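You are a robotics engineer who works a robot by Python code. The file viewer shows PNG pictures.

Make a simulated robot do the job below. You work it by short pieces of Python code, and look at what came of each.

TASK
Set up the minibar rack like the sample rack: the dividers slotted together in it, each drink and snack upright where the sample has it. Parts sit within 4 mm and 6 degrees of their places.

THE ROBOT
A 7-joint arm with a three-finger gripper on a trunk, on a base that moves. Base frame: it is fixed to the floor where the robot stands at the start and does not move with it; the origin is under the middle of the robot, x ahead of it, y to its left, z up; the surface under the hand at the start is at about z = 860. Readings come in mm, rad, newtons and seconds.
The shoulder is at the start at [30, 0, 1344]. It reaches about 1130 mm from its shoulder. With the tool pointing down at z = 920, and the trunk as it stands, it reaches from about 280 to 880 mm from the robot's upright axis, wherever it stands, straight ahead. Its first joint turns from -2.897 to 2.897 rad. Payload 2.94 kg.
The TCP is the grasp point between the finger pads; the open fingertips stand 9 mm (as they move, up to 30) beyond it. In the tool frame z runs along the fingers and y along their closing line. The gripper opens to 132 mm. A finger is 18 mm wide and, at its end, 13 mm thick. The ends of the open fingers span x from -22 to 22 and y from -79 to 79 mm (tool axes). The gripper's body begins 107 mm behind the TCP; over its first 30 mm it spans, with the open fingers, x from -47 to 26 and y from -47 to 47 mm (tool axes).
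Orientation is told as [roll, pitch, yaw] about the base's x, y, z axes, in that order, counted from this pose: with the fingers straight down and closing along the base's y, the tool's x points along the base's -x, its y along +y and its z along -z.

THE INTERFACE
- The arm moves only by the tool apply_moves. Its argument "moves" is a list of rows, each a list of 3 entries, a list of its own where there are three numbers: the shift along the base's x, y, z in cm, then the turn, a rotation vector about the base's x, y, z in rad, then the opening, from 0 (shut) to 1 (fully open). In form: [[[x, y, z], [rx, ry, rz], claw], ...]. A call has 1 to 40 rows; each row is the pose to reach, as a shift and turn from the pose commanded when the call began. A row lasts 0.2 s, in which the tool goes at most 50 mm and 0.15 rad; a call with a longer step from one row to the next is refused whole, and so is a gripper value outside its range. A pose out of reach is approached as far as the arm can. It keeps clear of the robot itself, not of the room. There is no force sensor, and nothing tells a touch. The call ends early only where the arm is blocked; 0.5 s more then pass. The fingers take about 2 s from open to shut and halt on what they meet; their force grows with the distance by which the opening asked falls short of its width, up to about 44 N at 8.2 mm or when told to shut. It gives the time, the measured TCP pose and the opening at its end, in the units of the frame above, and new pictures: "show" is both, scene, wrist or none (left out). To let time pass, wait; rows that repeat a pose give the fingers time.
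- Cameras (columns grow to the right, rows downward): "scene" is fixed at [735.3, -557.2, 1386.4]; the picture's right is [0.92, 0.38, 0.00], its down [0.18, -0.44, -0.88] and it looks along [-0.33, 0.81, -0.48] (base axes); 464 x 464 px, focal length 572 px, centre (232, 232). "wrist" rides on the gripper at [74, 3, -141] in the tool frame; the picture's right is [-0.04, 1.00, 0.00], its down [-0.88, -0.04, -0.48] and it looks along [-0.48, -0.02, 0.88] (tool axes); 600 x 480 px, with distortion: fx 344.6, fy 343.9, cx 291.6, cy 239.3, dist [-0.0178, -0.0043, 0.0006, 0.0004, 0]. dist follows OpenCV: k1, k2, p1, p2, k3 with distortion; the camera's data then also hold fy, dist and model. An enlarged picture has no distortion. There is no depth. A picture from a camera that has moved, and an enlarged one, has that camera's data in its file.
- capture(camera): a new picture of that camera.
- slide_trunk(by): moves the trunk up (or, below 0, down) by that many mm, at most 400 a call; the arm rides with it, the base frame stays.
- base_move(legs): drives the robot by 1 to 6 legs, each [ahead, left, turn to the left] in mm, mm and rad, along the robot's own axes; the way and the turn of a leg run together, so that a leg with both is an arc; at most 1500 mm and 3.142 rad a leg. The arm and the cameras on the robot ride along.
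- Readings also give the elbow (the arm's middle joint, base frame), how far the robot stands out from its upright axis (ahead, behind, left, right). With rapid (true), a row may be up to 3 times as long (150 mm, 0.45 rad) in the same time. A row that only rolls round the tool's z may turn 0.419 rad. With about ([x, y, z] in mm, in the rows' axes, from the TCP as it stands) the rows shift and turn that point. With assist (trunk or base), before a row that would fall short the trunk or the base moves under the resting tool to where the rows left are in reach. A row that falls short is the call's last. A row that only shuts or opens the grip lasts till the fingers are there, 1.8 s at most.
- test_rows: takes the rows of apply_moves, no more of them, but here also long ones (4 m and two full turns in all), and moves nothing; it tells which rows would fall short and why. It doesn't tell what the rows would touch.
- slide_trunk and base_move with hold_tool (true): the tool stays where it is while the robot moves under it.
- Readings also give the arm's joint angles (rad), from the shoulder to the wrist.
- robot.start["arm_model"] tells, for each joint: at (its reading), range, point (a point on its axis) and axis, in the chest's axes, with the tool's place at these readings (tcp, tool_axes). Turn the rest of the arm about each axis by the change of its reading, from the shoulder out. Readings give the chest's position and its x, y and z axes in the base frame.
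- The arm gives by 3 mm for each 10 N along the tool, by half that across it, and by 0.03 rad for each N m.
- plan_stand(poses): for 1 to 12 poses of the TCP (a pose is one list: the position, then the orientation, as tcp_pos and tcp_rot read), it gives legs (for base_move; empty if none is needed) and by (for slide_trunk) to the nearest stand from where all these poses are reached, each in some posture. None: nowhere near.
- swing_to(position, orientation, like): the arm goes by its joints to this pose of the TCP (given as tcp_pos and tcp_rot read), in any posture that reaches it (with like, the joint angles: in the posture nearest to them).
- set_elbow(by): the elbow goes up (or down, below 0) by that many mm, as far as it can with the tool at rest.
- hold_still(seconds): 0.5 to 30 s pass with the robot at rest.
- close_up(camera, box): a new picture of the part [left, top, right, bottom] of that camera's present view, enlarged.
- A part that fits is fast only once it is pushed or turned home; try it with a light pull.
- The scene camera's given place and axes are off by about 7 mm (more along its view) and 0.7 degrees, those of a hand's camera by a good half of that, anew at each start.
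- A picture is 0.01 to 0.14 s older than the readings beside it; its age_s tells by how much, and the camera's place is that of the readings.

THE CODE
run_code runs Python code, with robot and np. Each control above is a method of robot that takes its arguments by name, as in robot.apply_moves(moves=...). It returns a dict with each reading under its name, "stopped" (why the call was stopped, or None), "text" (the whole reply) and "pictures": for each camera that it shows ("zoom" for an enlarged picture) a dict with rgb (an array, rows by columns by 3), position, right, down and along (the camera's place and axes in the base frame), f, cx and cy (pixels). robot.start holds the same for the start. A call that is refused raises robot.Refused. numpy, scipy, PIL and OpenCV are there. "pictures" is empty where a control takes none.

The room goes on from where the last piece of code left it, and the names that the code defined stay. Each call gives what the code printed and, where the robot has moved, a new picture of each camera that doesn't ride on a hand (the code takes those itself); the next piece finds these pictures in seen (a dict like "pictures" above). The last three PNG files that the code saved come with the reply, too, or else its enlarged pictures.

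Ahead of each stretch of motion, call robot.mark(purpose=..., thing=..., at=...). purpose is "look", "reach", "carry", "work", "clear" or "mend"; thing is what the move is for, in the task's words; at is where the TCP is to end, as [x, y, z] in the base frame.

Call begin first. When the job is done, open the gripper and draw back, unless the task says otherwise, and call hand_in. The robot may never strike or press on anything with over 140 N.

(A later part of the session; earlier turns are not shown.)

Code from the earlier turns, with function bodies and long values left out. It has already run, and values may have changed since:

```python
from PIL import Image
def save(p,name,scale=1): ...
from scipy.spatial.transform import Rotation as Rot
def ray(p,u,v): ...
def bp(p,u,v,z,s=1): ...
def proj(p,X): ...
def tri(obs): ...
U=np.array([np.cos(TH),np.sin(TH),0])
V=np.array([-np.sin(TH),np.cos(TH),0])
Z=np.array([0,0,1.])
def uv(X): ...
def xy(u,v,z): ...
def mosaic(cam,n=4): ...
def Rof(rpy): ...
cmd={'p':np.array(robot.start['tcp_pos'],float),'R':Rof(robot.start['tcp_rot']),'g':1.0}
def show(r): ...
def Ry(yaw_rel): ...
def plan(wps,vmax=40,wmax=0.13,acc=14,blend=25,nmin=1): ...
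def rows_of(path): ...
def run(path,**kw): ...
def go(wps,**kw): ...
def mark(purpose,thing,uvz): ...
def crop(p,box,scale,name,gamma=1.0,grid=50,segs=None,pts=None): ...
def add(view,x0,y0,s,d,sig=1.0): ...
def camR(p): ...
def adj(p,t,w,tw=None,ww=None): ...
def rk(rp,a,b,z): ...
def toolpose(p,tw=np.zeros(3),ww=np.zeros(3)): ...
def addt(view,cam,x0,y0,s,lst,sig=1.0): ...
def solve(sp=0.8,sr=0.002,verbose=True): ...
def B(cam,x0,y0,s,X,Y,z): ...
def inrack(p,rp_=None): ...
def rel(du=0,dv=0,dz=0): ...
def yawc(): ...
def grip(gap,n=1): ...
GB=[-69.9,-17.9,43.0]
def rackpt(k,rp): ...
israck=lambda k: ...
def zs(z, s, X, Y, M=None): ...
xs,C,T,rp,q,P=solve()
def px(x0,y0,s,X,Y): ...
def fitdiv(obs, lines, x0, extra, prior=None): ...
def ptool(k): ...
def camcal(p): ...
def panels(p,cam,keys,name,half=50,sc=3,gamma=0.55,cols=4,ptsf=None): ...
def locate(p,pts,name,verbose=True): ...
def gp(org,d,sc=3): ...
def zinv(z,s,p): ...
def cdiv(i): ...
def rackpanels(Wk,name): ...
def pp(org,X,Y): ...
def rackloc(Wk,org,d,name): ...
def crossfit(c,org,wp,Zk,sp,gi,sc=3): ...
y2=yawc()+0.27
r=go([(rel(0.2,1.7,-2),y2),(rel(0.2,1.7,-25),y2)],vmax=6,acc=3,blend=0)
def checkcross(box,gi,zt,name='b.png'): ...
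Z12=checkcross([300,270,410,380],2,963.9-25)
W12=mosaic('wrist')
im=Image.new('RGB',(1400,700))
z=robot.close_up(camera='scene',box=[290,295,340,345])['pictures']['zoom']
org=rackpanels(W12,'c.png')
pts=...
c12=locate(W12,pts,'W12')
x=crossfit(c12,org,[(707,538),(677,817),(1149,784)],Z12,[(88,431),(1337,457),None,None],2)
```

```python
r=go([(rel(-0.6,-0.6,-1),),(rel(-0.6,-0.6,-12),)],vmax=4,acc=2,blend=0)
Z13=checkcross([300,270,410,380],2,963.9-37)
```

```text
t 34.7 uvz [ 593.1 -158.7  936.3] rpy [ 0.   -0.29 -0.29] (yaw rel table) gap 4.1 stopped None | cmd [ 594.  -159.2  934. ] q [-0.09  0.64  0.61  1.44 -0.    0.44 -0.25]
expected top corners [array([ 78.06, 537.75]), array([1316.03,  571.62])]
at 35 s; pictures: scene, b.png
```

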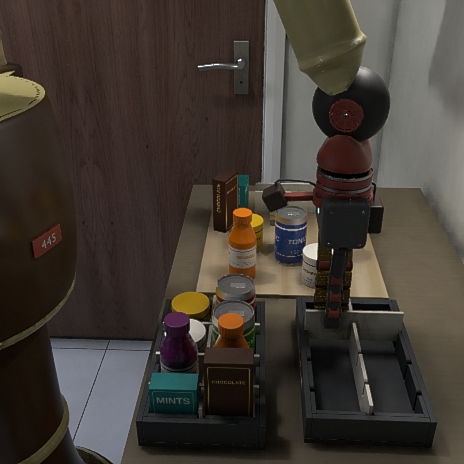

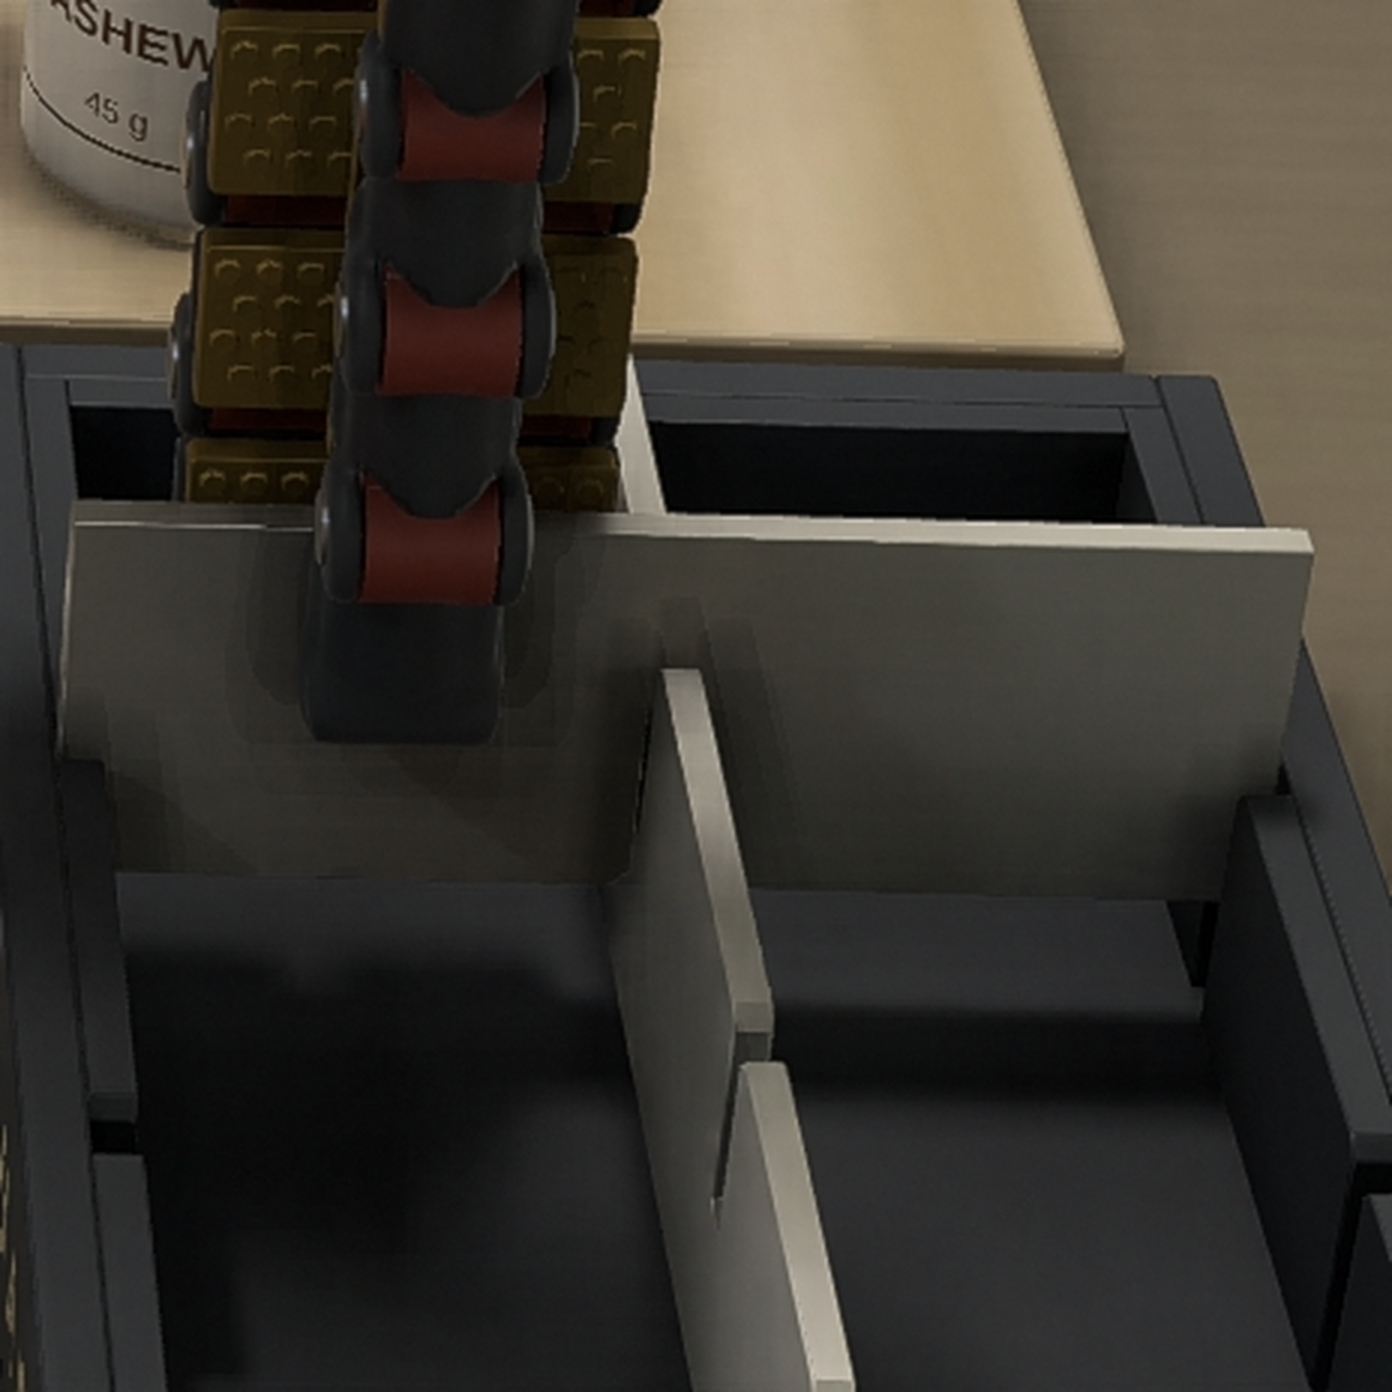

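```python
r=go([(rel(0.2,0,-17.8),)],vmax=6,acc=3,blend=0)
Z14=checkcross([300,270,410,380],2,913.3)
```

```text
t 35.7 uvz [ 593.4 -157.8  921.8] rpy [ 0.   -0.17 -0.29] (yaw rel table) gap 4.1 stopped None | cmd [ 594.2 -159.2  916.2] q [-0.09  0.67  0.62  1.42 -0.    0.43 -0.25]
expected top corners [array([ 70.76, 642.95]), array([1297.87,  677.41])]
at 36 s; pictures: scene, b.png
```

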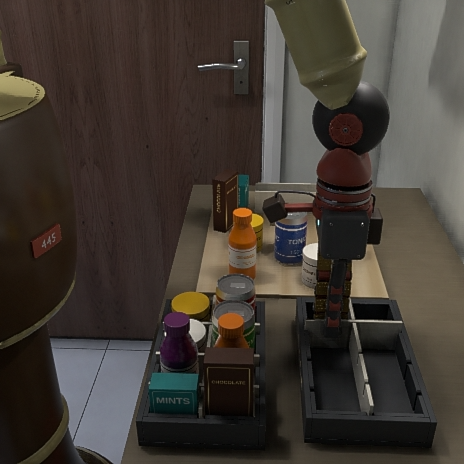

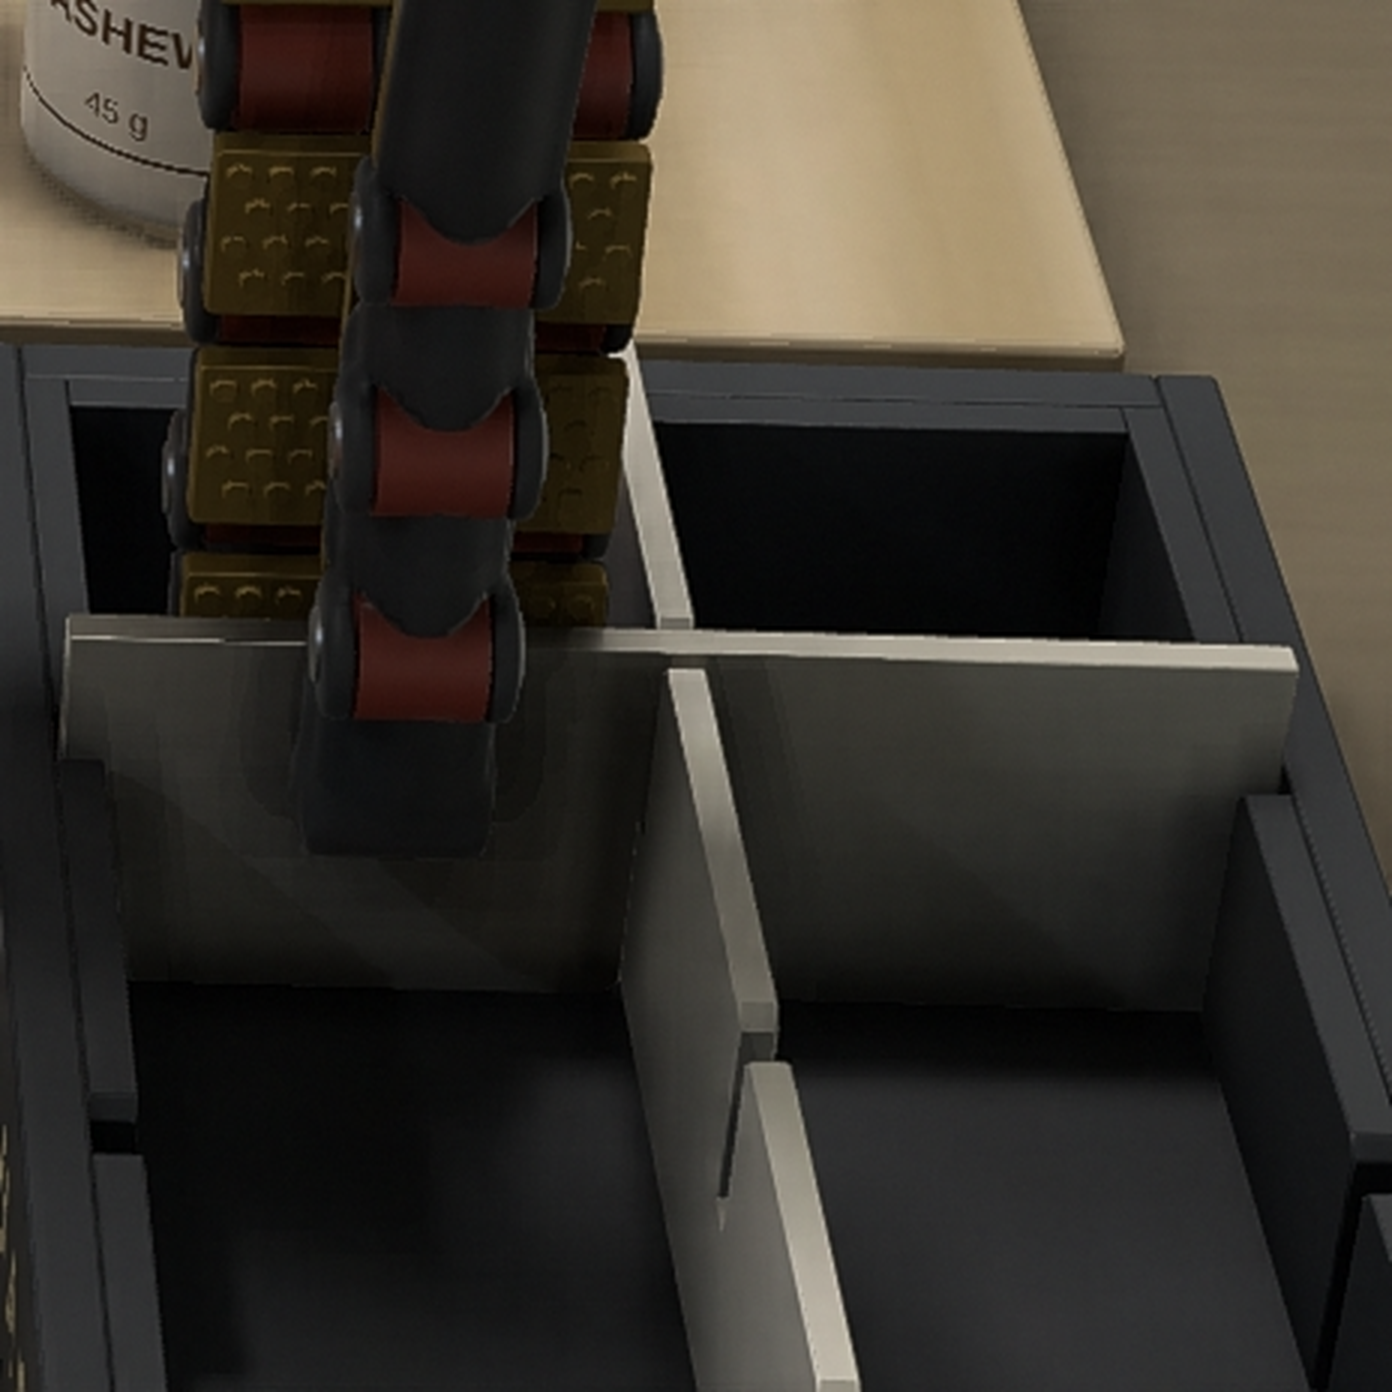

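```python
def fetch_cross(i,dv):
    g,yw,_=cdiv(i); tg=(g[0]+0.5,g[1]+dv,917.5)
    mark('clear','cross divider',rel(0,0,60))
    r=run([(cmd['p']+[0,0,1.5],cmd['R'],20/132.)]*2)
    mark('reach','cross divider',tg)
    h=rel()
    r=go([(rel(0,0,50),),((h[0]-4,h[1]+35,1012),yw),((tg[0]+5,tg[1]-30,1012),yw-0.1),((tg[0],tg[1],975),yw-0.1),(tg,yw-0.1,18)],vmax=42,acc=9,blend=25)
    Wk=mosaic('wrist'); Wk['r']=r; save(Wk,'w.png',0.6); return Wk
W15=fetch_cross(2,-2.7)
Z15=checkcross([300,270,410,380],2,913.3)
```

```text
t 36.7 uvz [ 592.5 -158.7  920.7] rpy [-0.17  0.   -0.35] (yaw rel table) gap 20.0 stopped None | cmd [ 594.2 -159.2  917.7] q [-0.09  0.67  0.62  1.42 -0.    0.43 -0.25]
t 40.7 uvz [523.2 242.3 919.7] rpy [ 0.17  0.   -0.86] (yaw rel table) gap 17.9 stopped None | cmd [524.5 242.  917.5] q [-0.82  0.61  0.67  1.48  0.01  0.38  0.48]
expected top corners [array([ 70.76, 642.95]), array([1297.87,  677.41])]
at 41 s; pictures: scene, w.png, b.png
```

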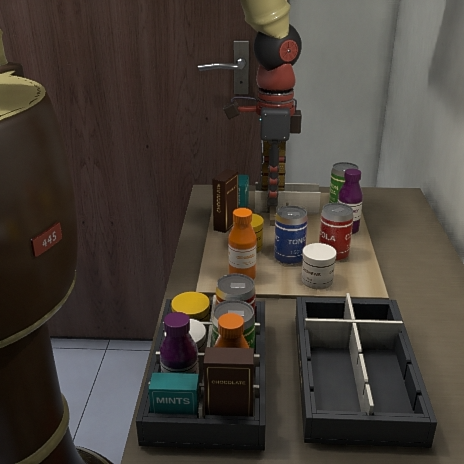

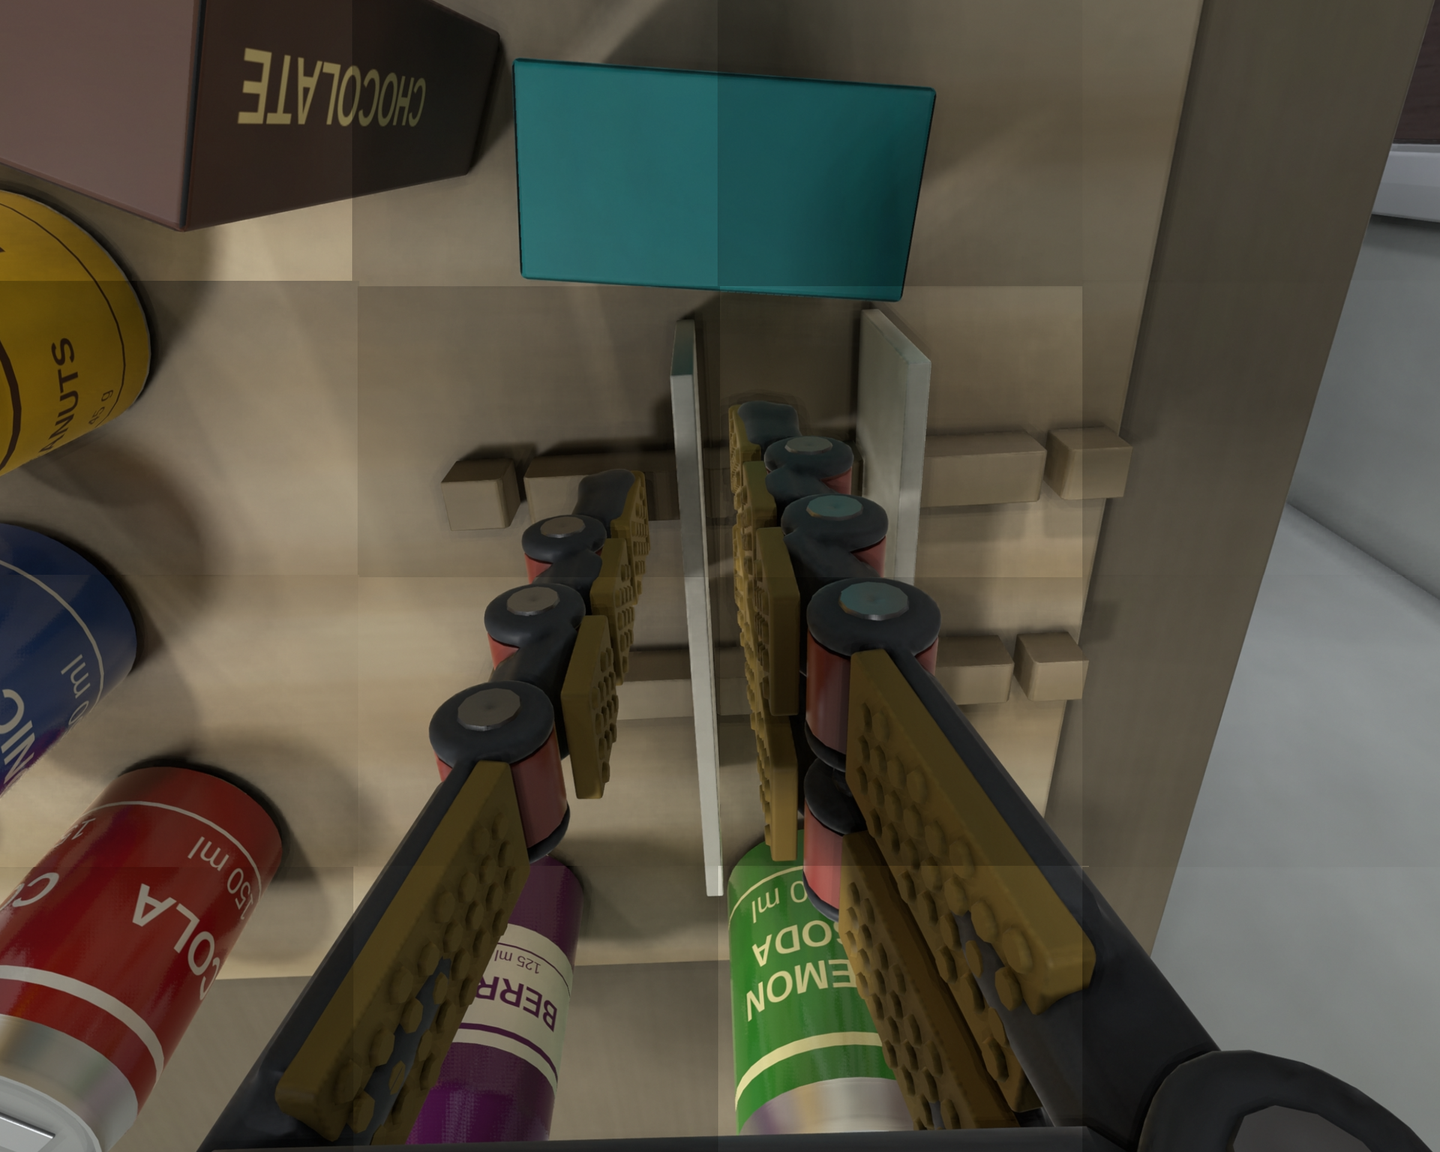

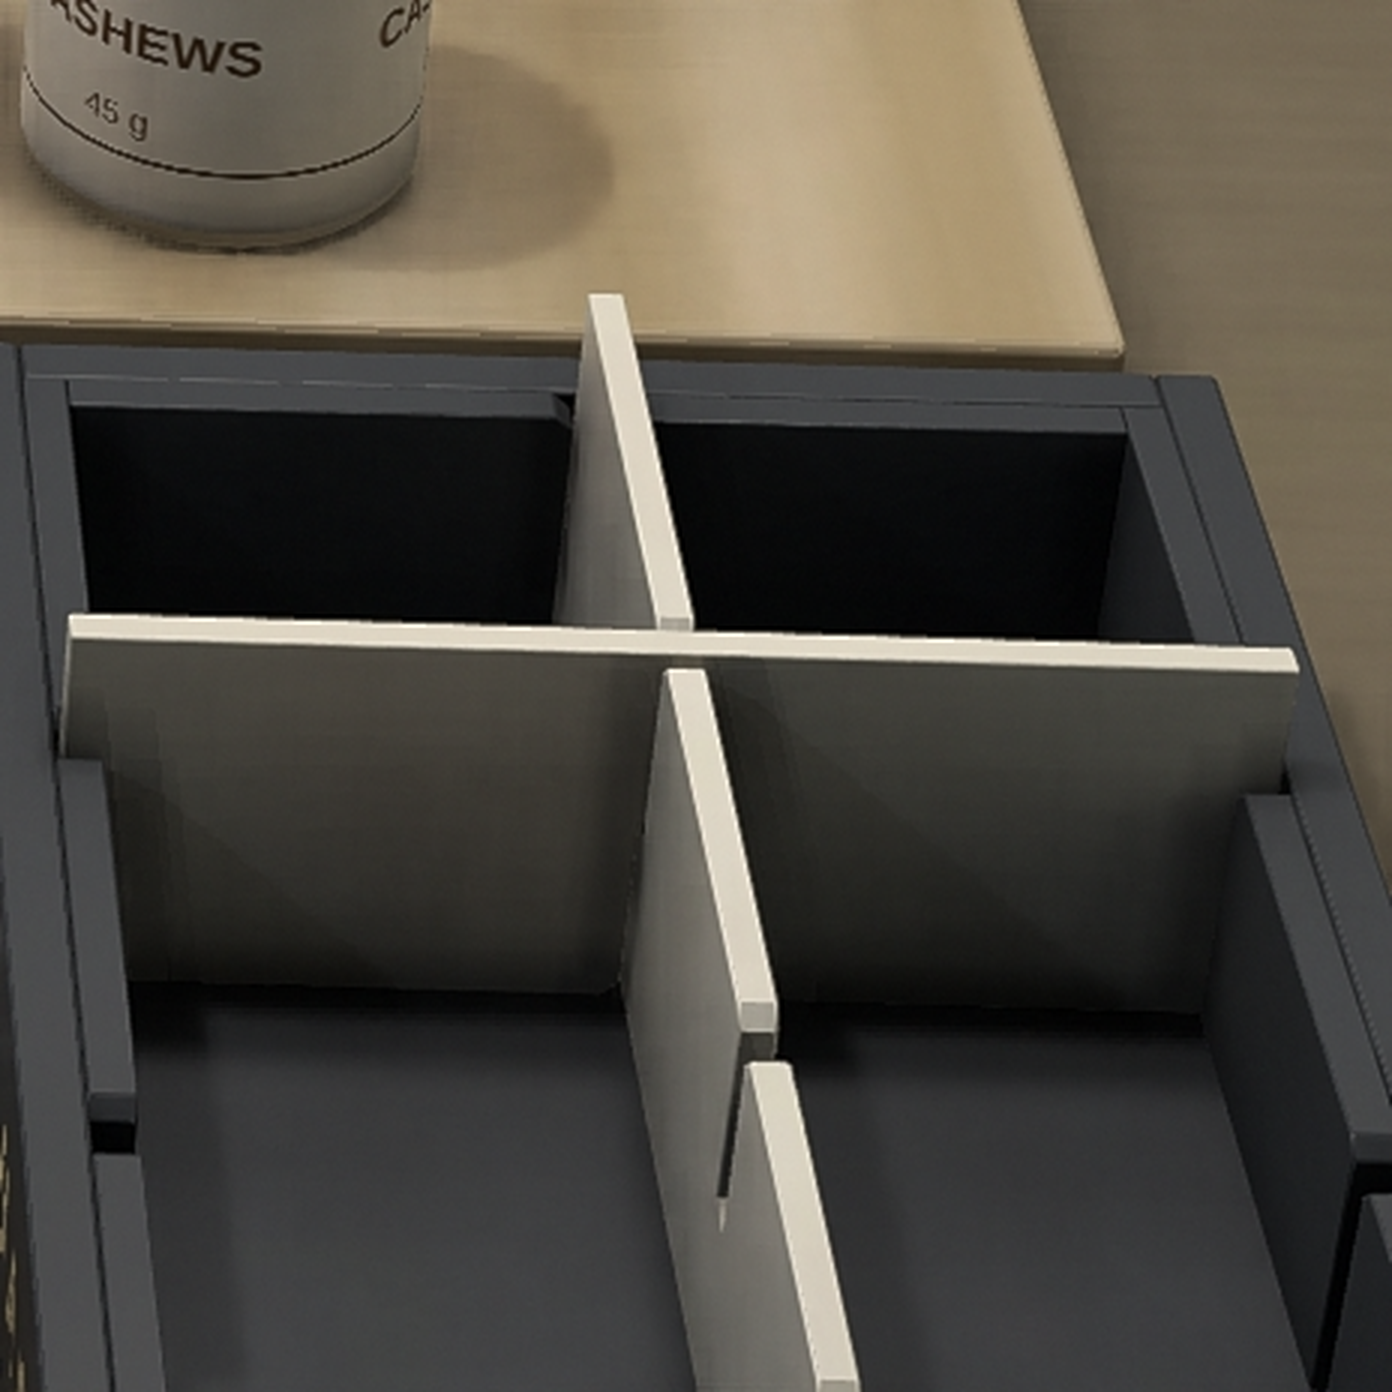

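```python
def carry_cross(gi,dv,aoff=-29.6):
    r=run([(cmd['p']+dv*V,cmd['R'],10/132.)]+[(cmd['p']+dv*V,cmd['R'],0.)]*2)
    assert 2<r['finger_gap']<6
    t=uv(rk(rp,aoff,GB[gi],0))+[0.9,0.8,0]; ry=np.degrees(rp[2])+0.1
    mark('carry','cross divider',(t[0],t[1],921))
    r=go([(rel(0,0,50),),(rel(4,-8,115),),((t[0],t[1]+25,1032),ry),((t[0],t[1],1005),ry),((t[0],t[1],970),ry)],vmax=42,acc=9,blend=25)
    Wk=mosaic('wrist'); Wk['r']=r; return Wk
W16=carry_cross(1,0.6)
Z16=robot.close_up(camera='scene',box=[305,295,420,410])['pictures']['zoom']; save(Z16,'b.png',3)
org=rackpanels(W16,'a.png')
```

```text
t 42.5 uvz [522.9 242.7 919.3] rpy [ 0.11  0.06 -0.81] (yaw rel table) gap 3.9 stopped None | cmd [524.5 242.6 917.5] q [-0.82  0.62  0.66  1.48  0.01  0.38  0.47]
t 46.7 uvz [ 591.2 -220.   975. ] rpy [-0.11 -0.17 -0.35] (yaw rel table) gap 3.9 stopped None | cmd [ 593.7 -220.3  970. ] q [ 0.01  0.59  0.6   1.42  0.01  0.52 -0.36]
[(452, 461), (1941, 383), (634, 1152), (1774, 1105), (1055, 510), (1105, 1385)]
at 47 s; pictures: scene, b.png, a.png
```

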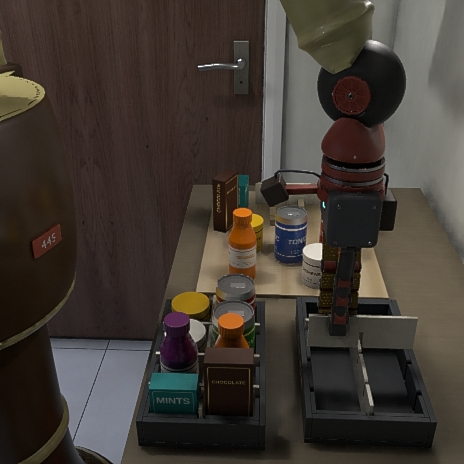

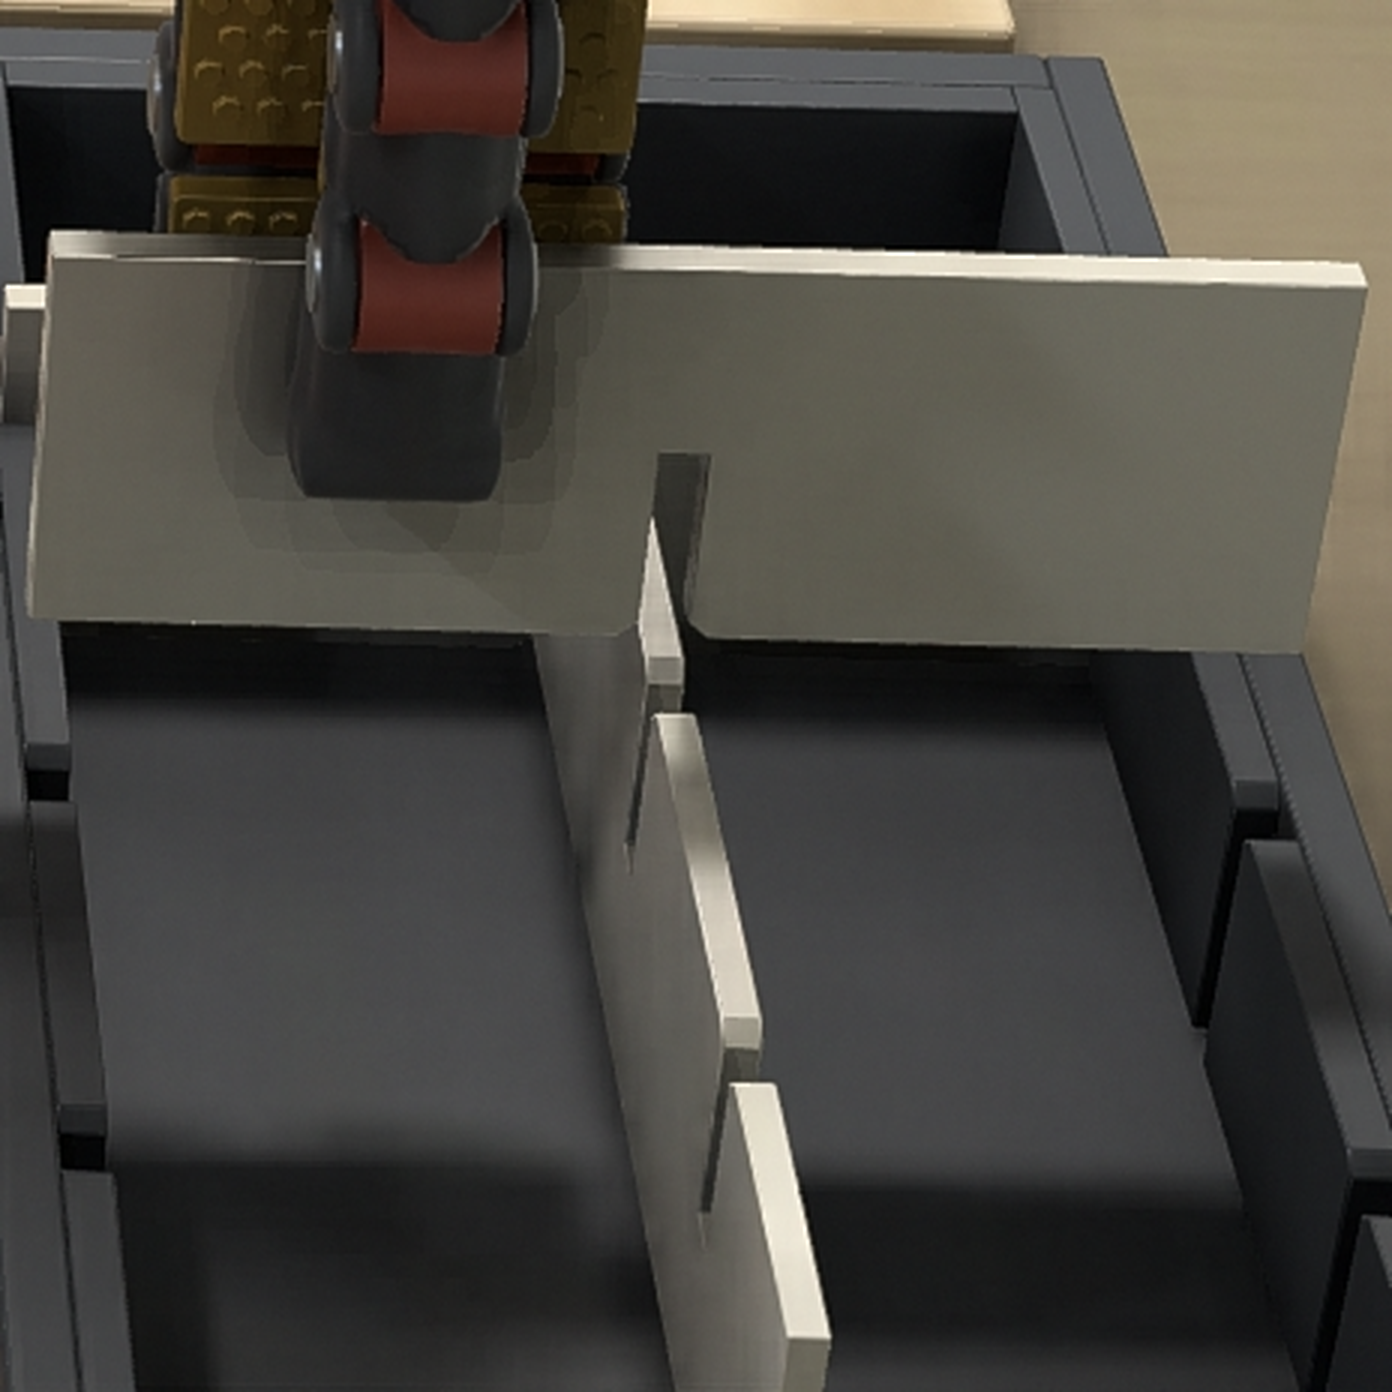

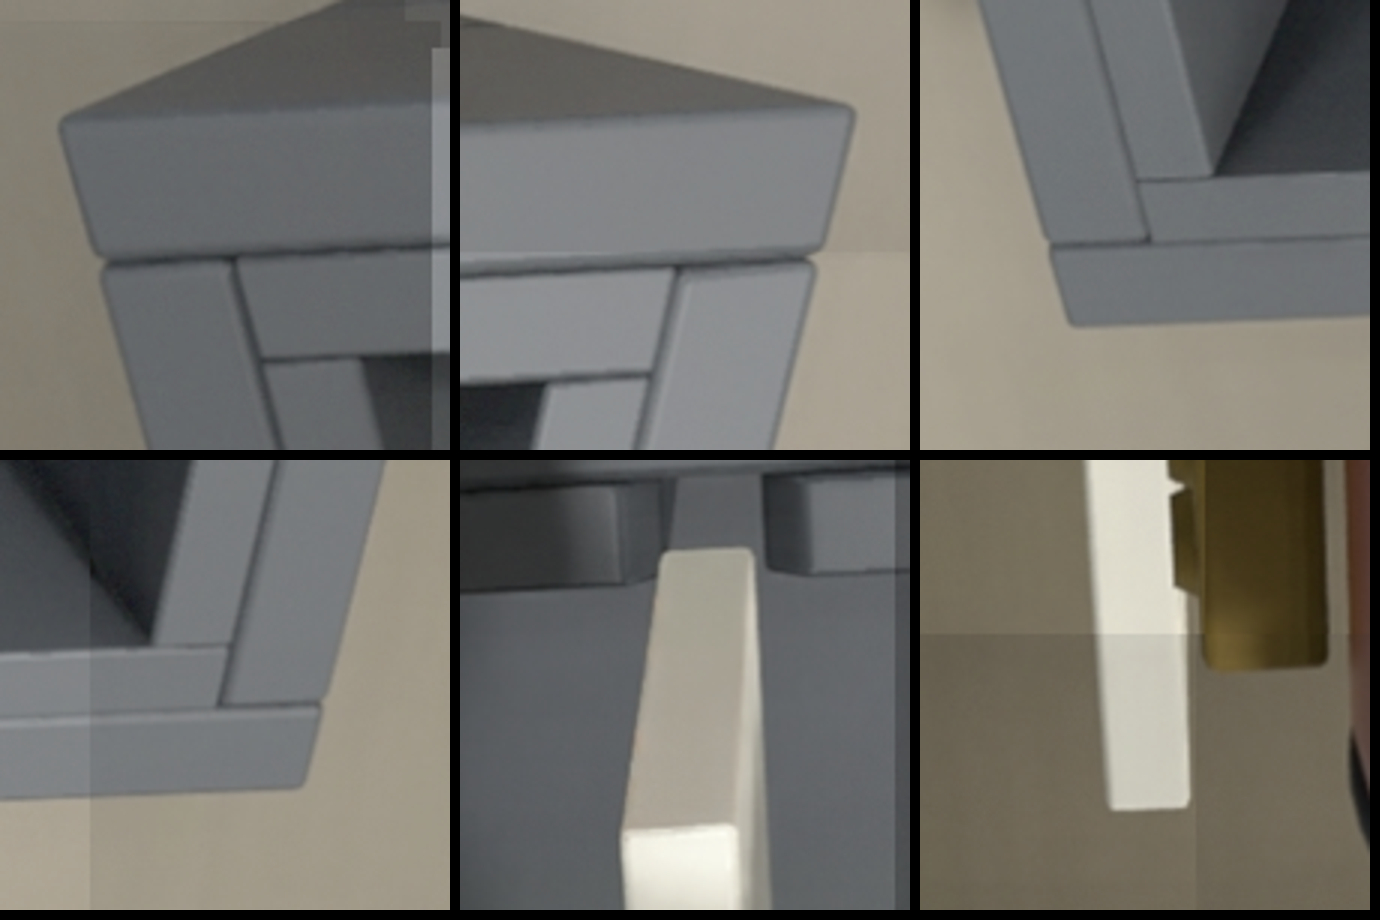

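```python
c16=rackloc(W16,org,dict(O_an=(58,119),M_an=(235,257),I_an=(360,357),O_af=(857,104),M_af=(679,266),I_af=(550,382),O_bn=(1071,327),M_bn=(1151,241),I_bn=(1214,176),O_bf=(304,787),M_bf=(221,707),I_bf=(153,647)),'W16')
x=crossfit(c16,org,[(707,550),(678,827),(1150,808)],Z16,[(53,257),(1367,289),(33,618),(1303,654)],1)
print('long divider slot',[inrack(uv(bp(C['S'],*zs(Z16,3,*a),913.3))) for a in [(666,657),(675,715)]])
```

```text
corr [-1.62 -0.45  0.11 -0.49 -1.29  0.86] rms 0.5278272560653716 max 1.087430397314165
W16 tool [ 590.68 -221.06  973.98] [ 0.05 -0.26 -0.43] in rack [-31.71 -17.88 973.98]
res [ 0.   0.6  0.1 -0.1 -0.3 -0.5  0.5 -0.1  0.8 -0.5 -1.4  0.6 -0.2 -0.5]
pos [ -1.92 -18.05 967.3 ] [0.1  0.08 0.14] rot mrad [ 3.22 -5.89 -1.31] [3.38 1.65 1.29] extra [63.33 45.58] [0.08 0.24]
bottom centre a,b-err,z [ -1.65  -0.   921.71]
long divider slot [array([  0.43, -13.09, 913.3 ]), array([  0.08, -21.97, 913.3 ])]
at 47 s; pictures: none, as the robot has not moved
```

```python
def turn(roll=0,pitch=0,yaw=0): return Rot.from_rotvec(np.radians(roll)*U+np.radians(pitch)*V+np.radians(yaw)*Z)*cmd['R']
R2=turn(0,0.2,0.07)
r=go([(rel(1.7,0.2,-4),R2),(rel(1.7,0.2,-19),R2)],vmax=7,acc=3,blend=0)
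Z17=checkcross([305,295,420,410],1,967.3-19)
W17=mosaic('wrist'); W17['r']=r; org=rackpanels(W17,'a.png')
```

```text
t 48.0 uvz [ 593.5 -219.8  953.2] rpy [-0.11 -0.29 -0.35] (yaw rel table) gap 3.9 stopped None | cmd [ 595.4 -220.1  951. ] q [ 0.01  0.63  0.61  1.4   0.01  0.5  -0.35]
expected top corners [array([ 62.78, 408.1 ]), array([1357.97,  445.35])]
[(375, 482), (2021, 398), (591, 1222), (1821, 1173), (1055, 510), (1105, 1385)]
at 48 s; pictures: scene, b.png, a.png
```

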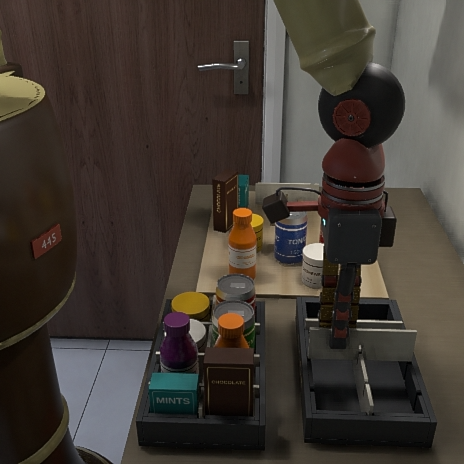

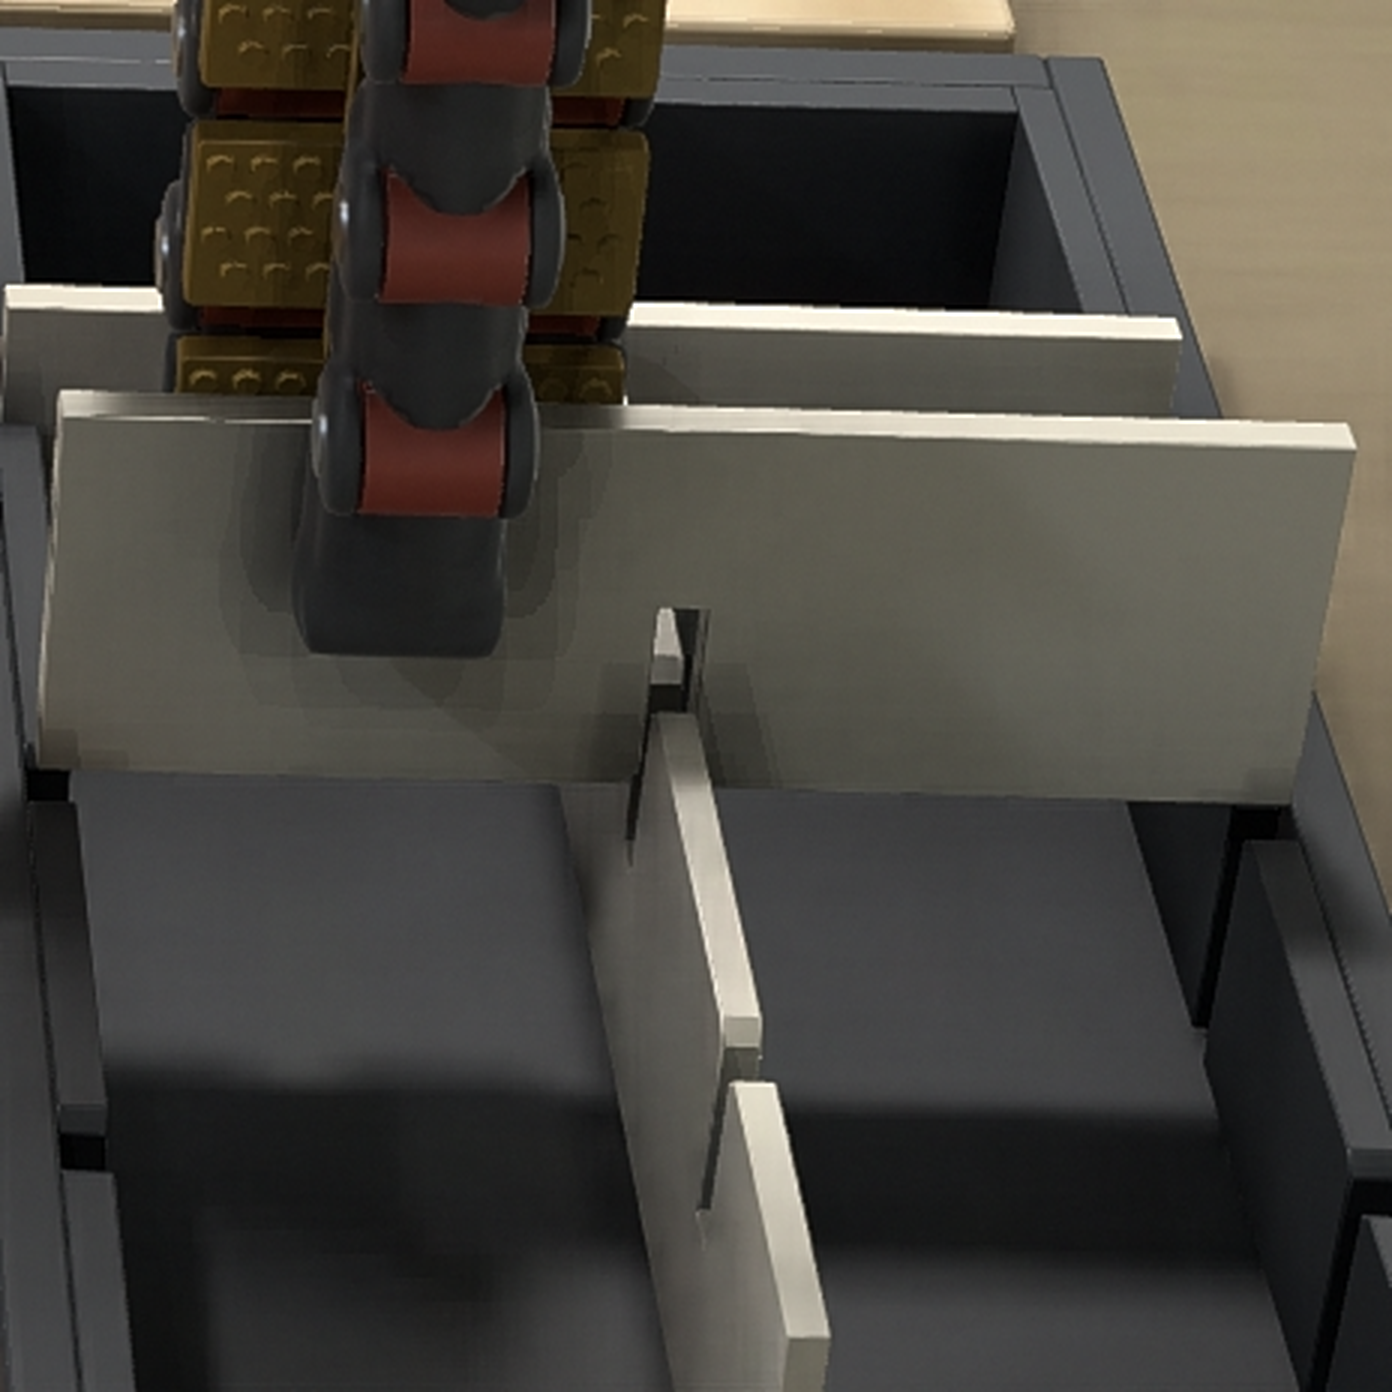

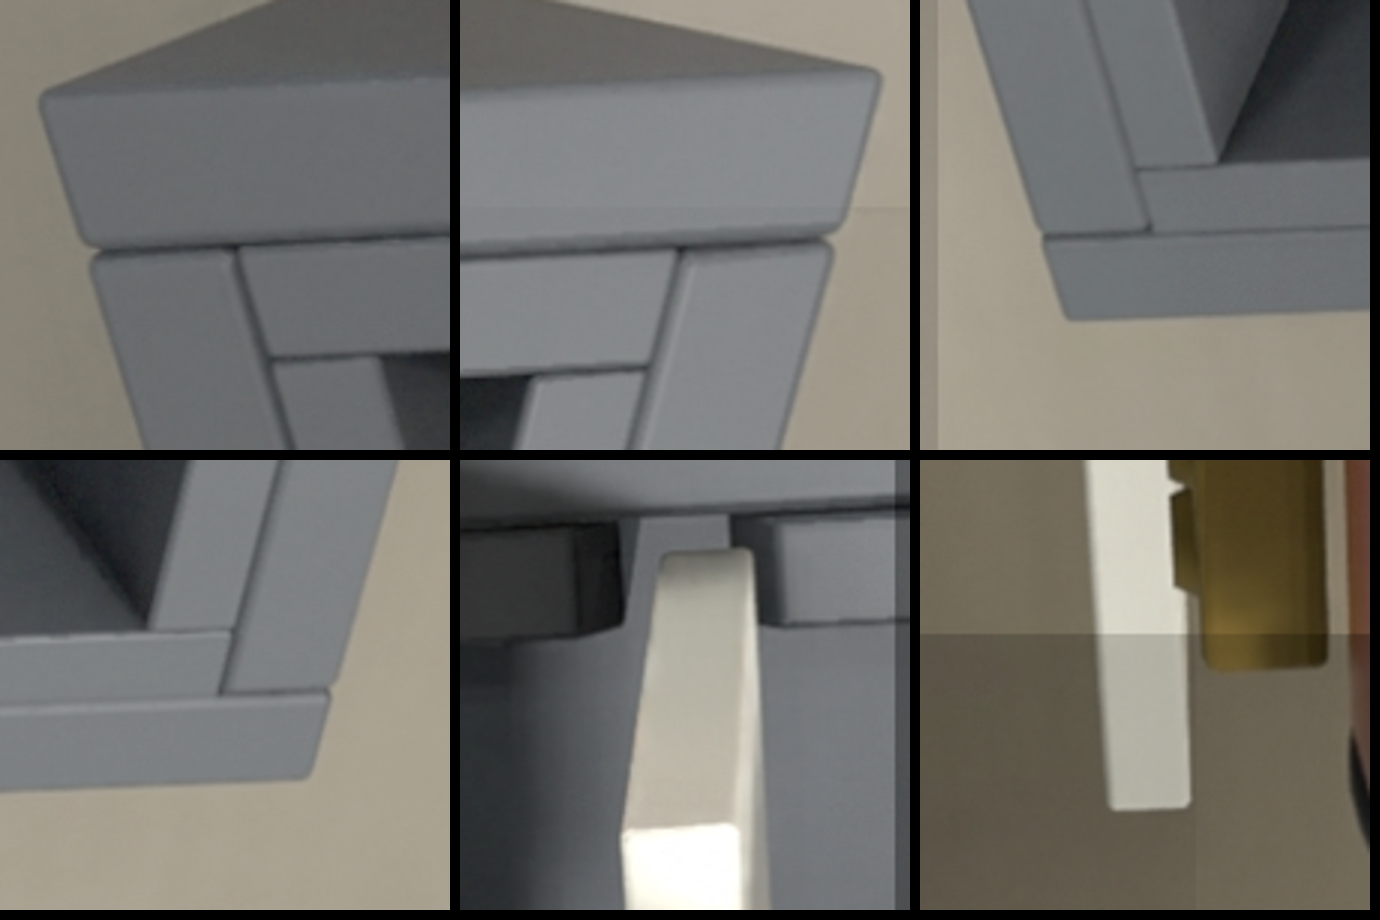

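```python
c17=rackloc(W17,org,dict(O_an=(37,93),M_an=(237,246),I_an=(379,355),O_af=(883,70),M_af=(682,246),I_af=(535,376),O_bn=(1067,321),M_bn=(1153,231),I_bn=(1218,164),O_bf=(309,779),M_bf=(221,695),I_bf=(148,630)),'W17')
x=crossfit(c17,org,[(707,550),(678,827),(1150,808)],Z17,[(63,418),(1356,449),(43,768),(1293,806)],1)
```

```text
corr [-0.96 -0.38  0.27  0.27 -2.3   0.18] rms 0.5588759091787783 max 1.2343206404091234
W17 tool [ 592.88 -219.9   953.43] [ 0.07 -0.25 -0.45] in rack [-29.52 -16.71 953.43]
res [ 0.   0.7  0.1  0.  -0.3 -0.3  0.2 -0.4  0.6  0.  -1.6  0.9 -0.2 -0.8]
pos [  0.29 -16.88 946.71] [0.1  0.08 0.15] rot mrad [ 3.53 -6.39 -1.49] [3.37 1.68 1.28] extra [63.33 45.71] [0.08 0.25]
bottom centre a,b-err,z [  0.58   1.18 901.  ]
at 48 s; pictures: none, as the robot has not moved
```

```python
c0=rel()
r=run([(xy(*(c0+d)),cmd['R'],0.) for d in [(-0.6,-0.9,0),(-0.6,-0.9,-1),(-0.6,-0.9,-4),(-0.6,-0.9,-8),(-0.6,-0.9,-12),(-0.6,-0.9,-15)]])
Z18=checkcross([305,295,420,410],1,946.7-15)
```

```text
t 49.6 uvz [ 593.2 -220.9  938.1] rpy [-0.23 -0.06 -0.29] (yaw rel table) gap 3.9 stopped None | cmd [ 594.8 -221.   936. ] q [ 0.01  0.67  0.61  1.38  0.    0.48 -0.35]
expected top corners [array([ 52.93, 539.65]), array([1333.  ,  577.67])]
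at 50 s; pictures: scene, b.png
```

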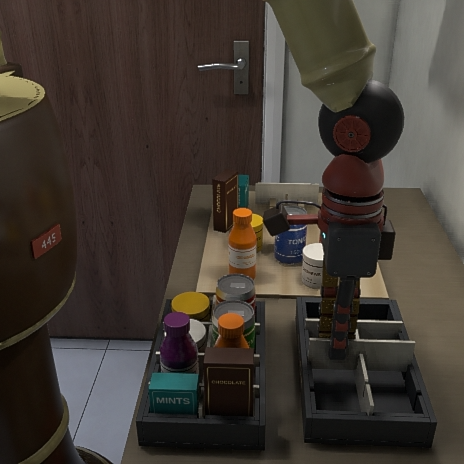

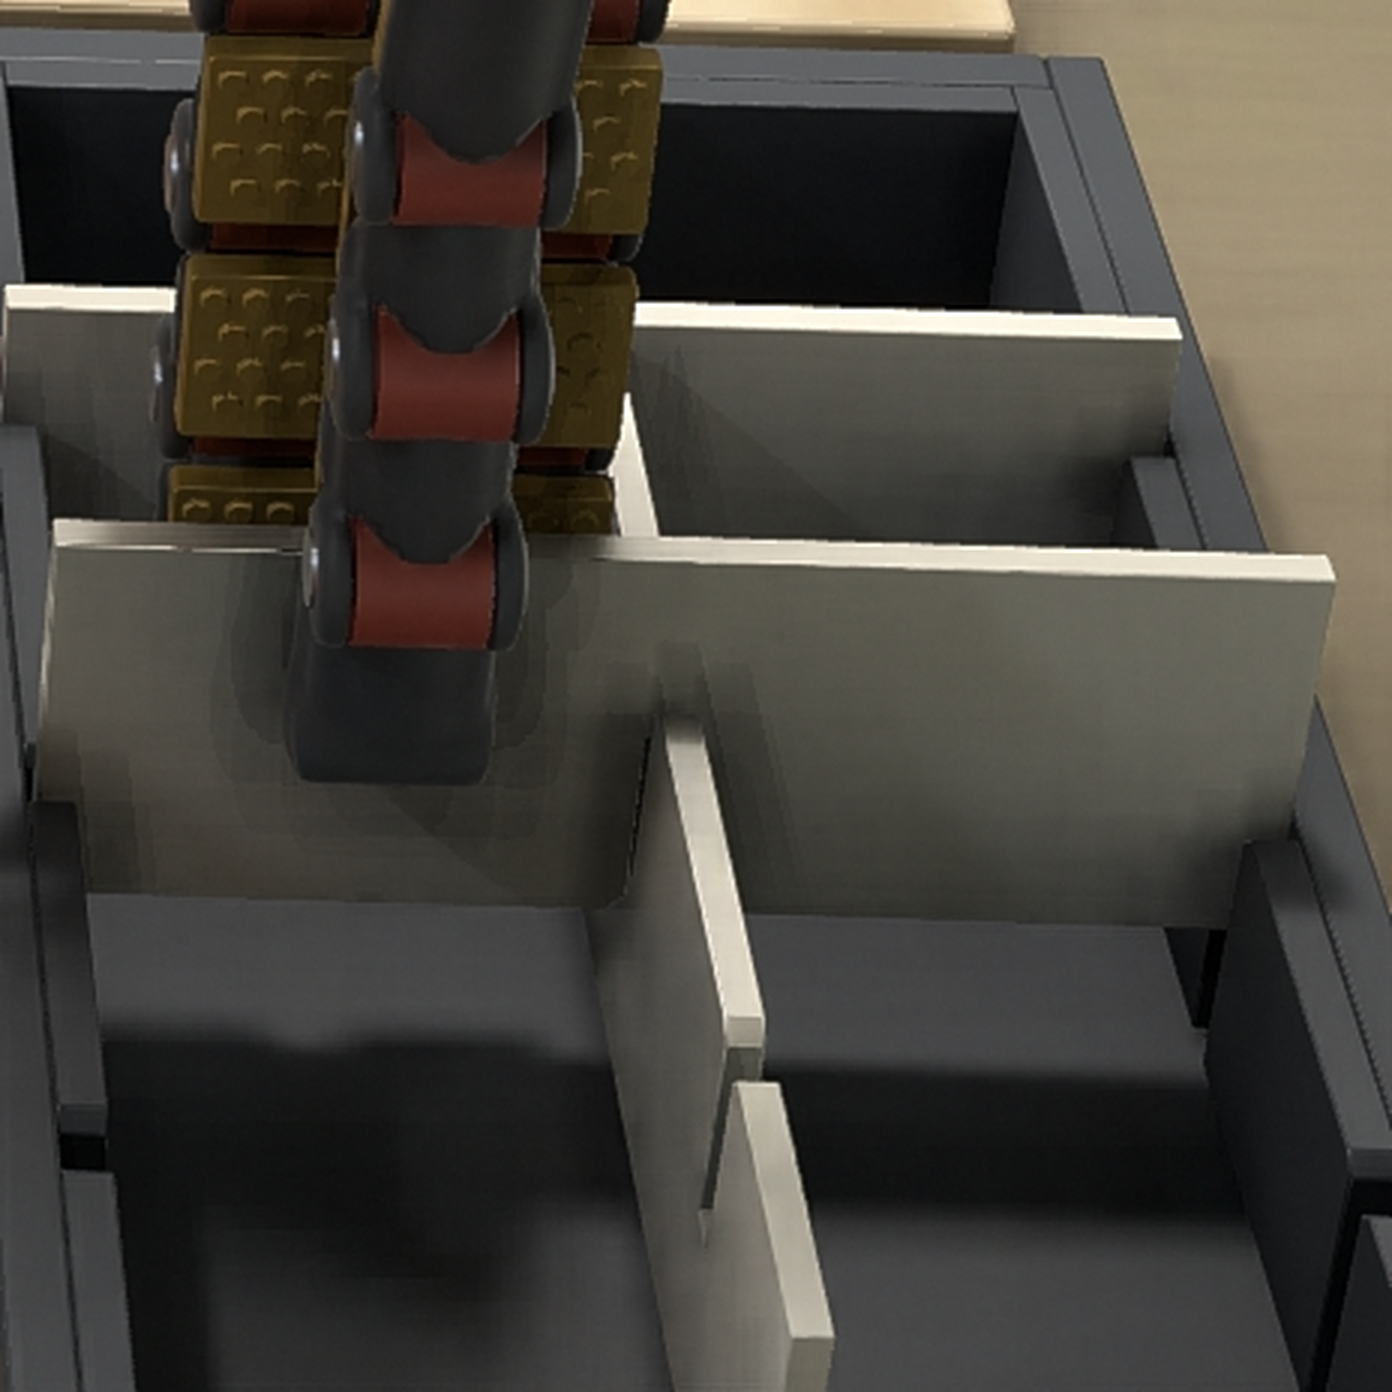

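```python
r=go([(rel(-0.2,0,-19.5),)],vmax=7,acc=3,blend=0)
Z19=checkcross([305,295,420,410],1,913.8)
```

```text
t 51.0 uvz [ 593.6 -220.5  920.7] rpy [-0.11 -0.06 -0.35] (yaw rel table) gap 3.9 stopped None | cmd [ 594.6 -221.   916.5] q [ 0.01  0.7   0.61  1.35  0.    0.47 -0.36]
expected top corners [array([ 42.57, 678.15]), array([1306.72,  716.96])]
at 51 s; pictures: scene, b.png
```

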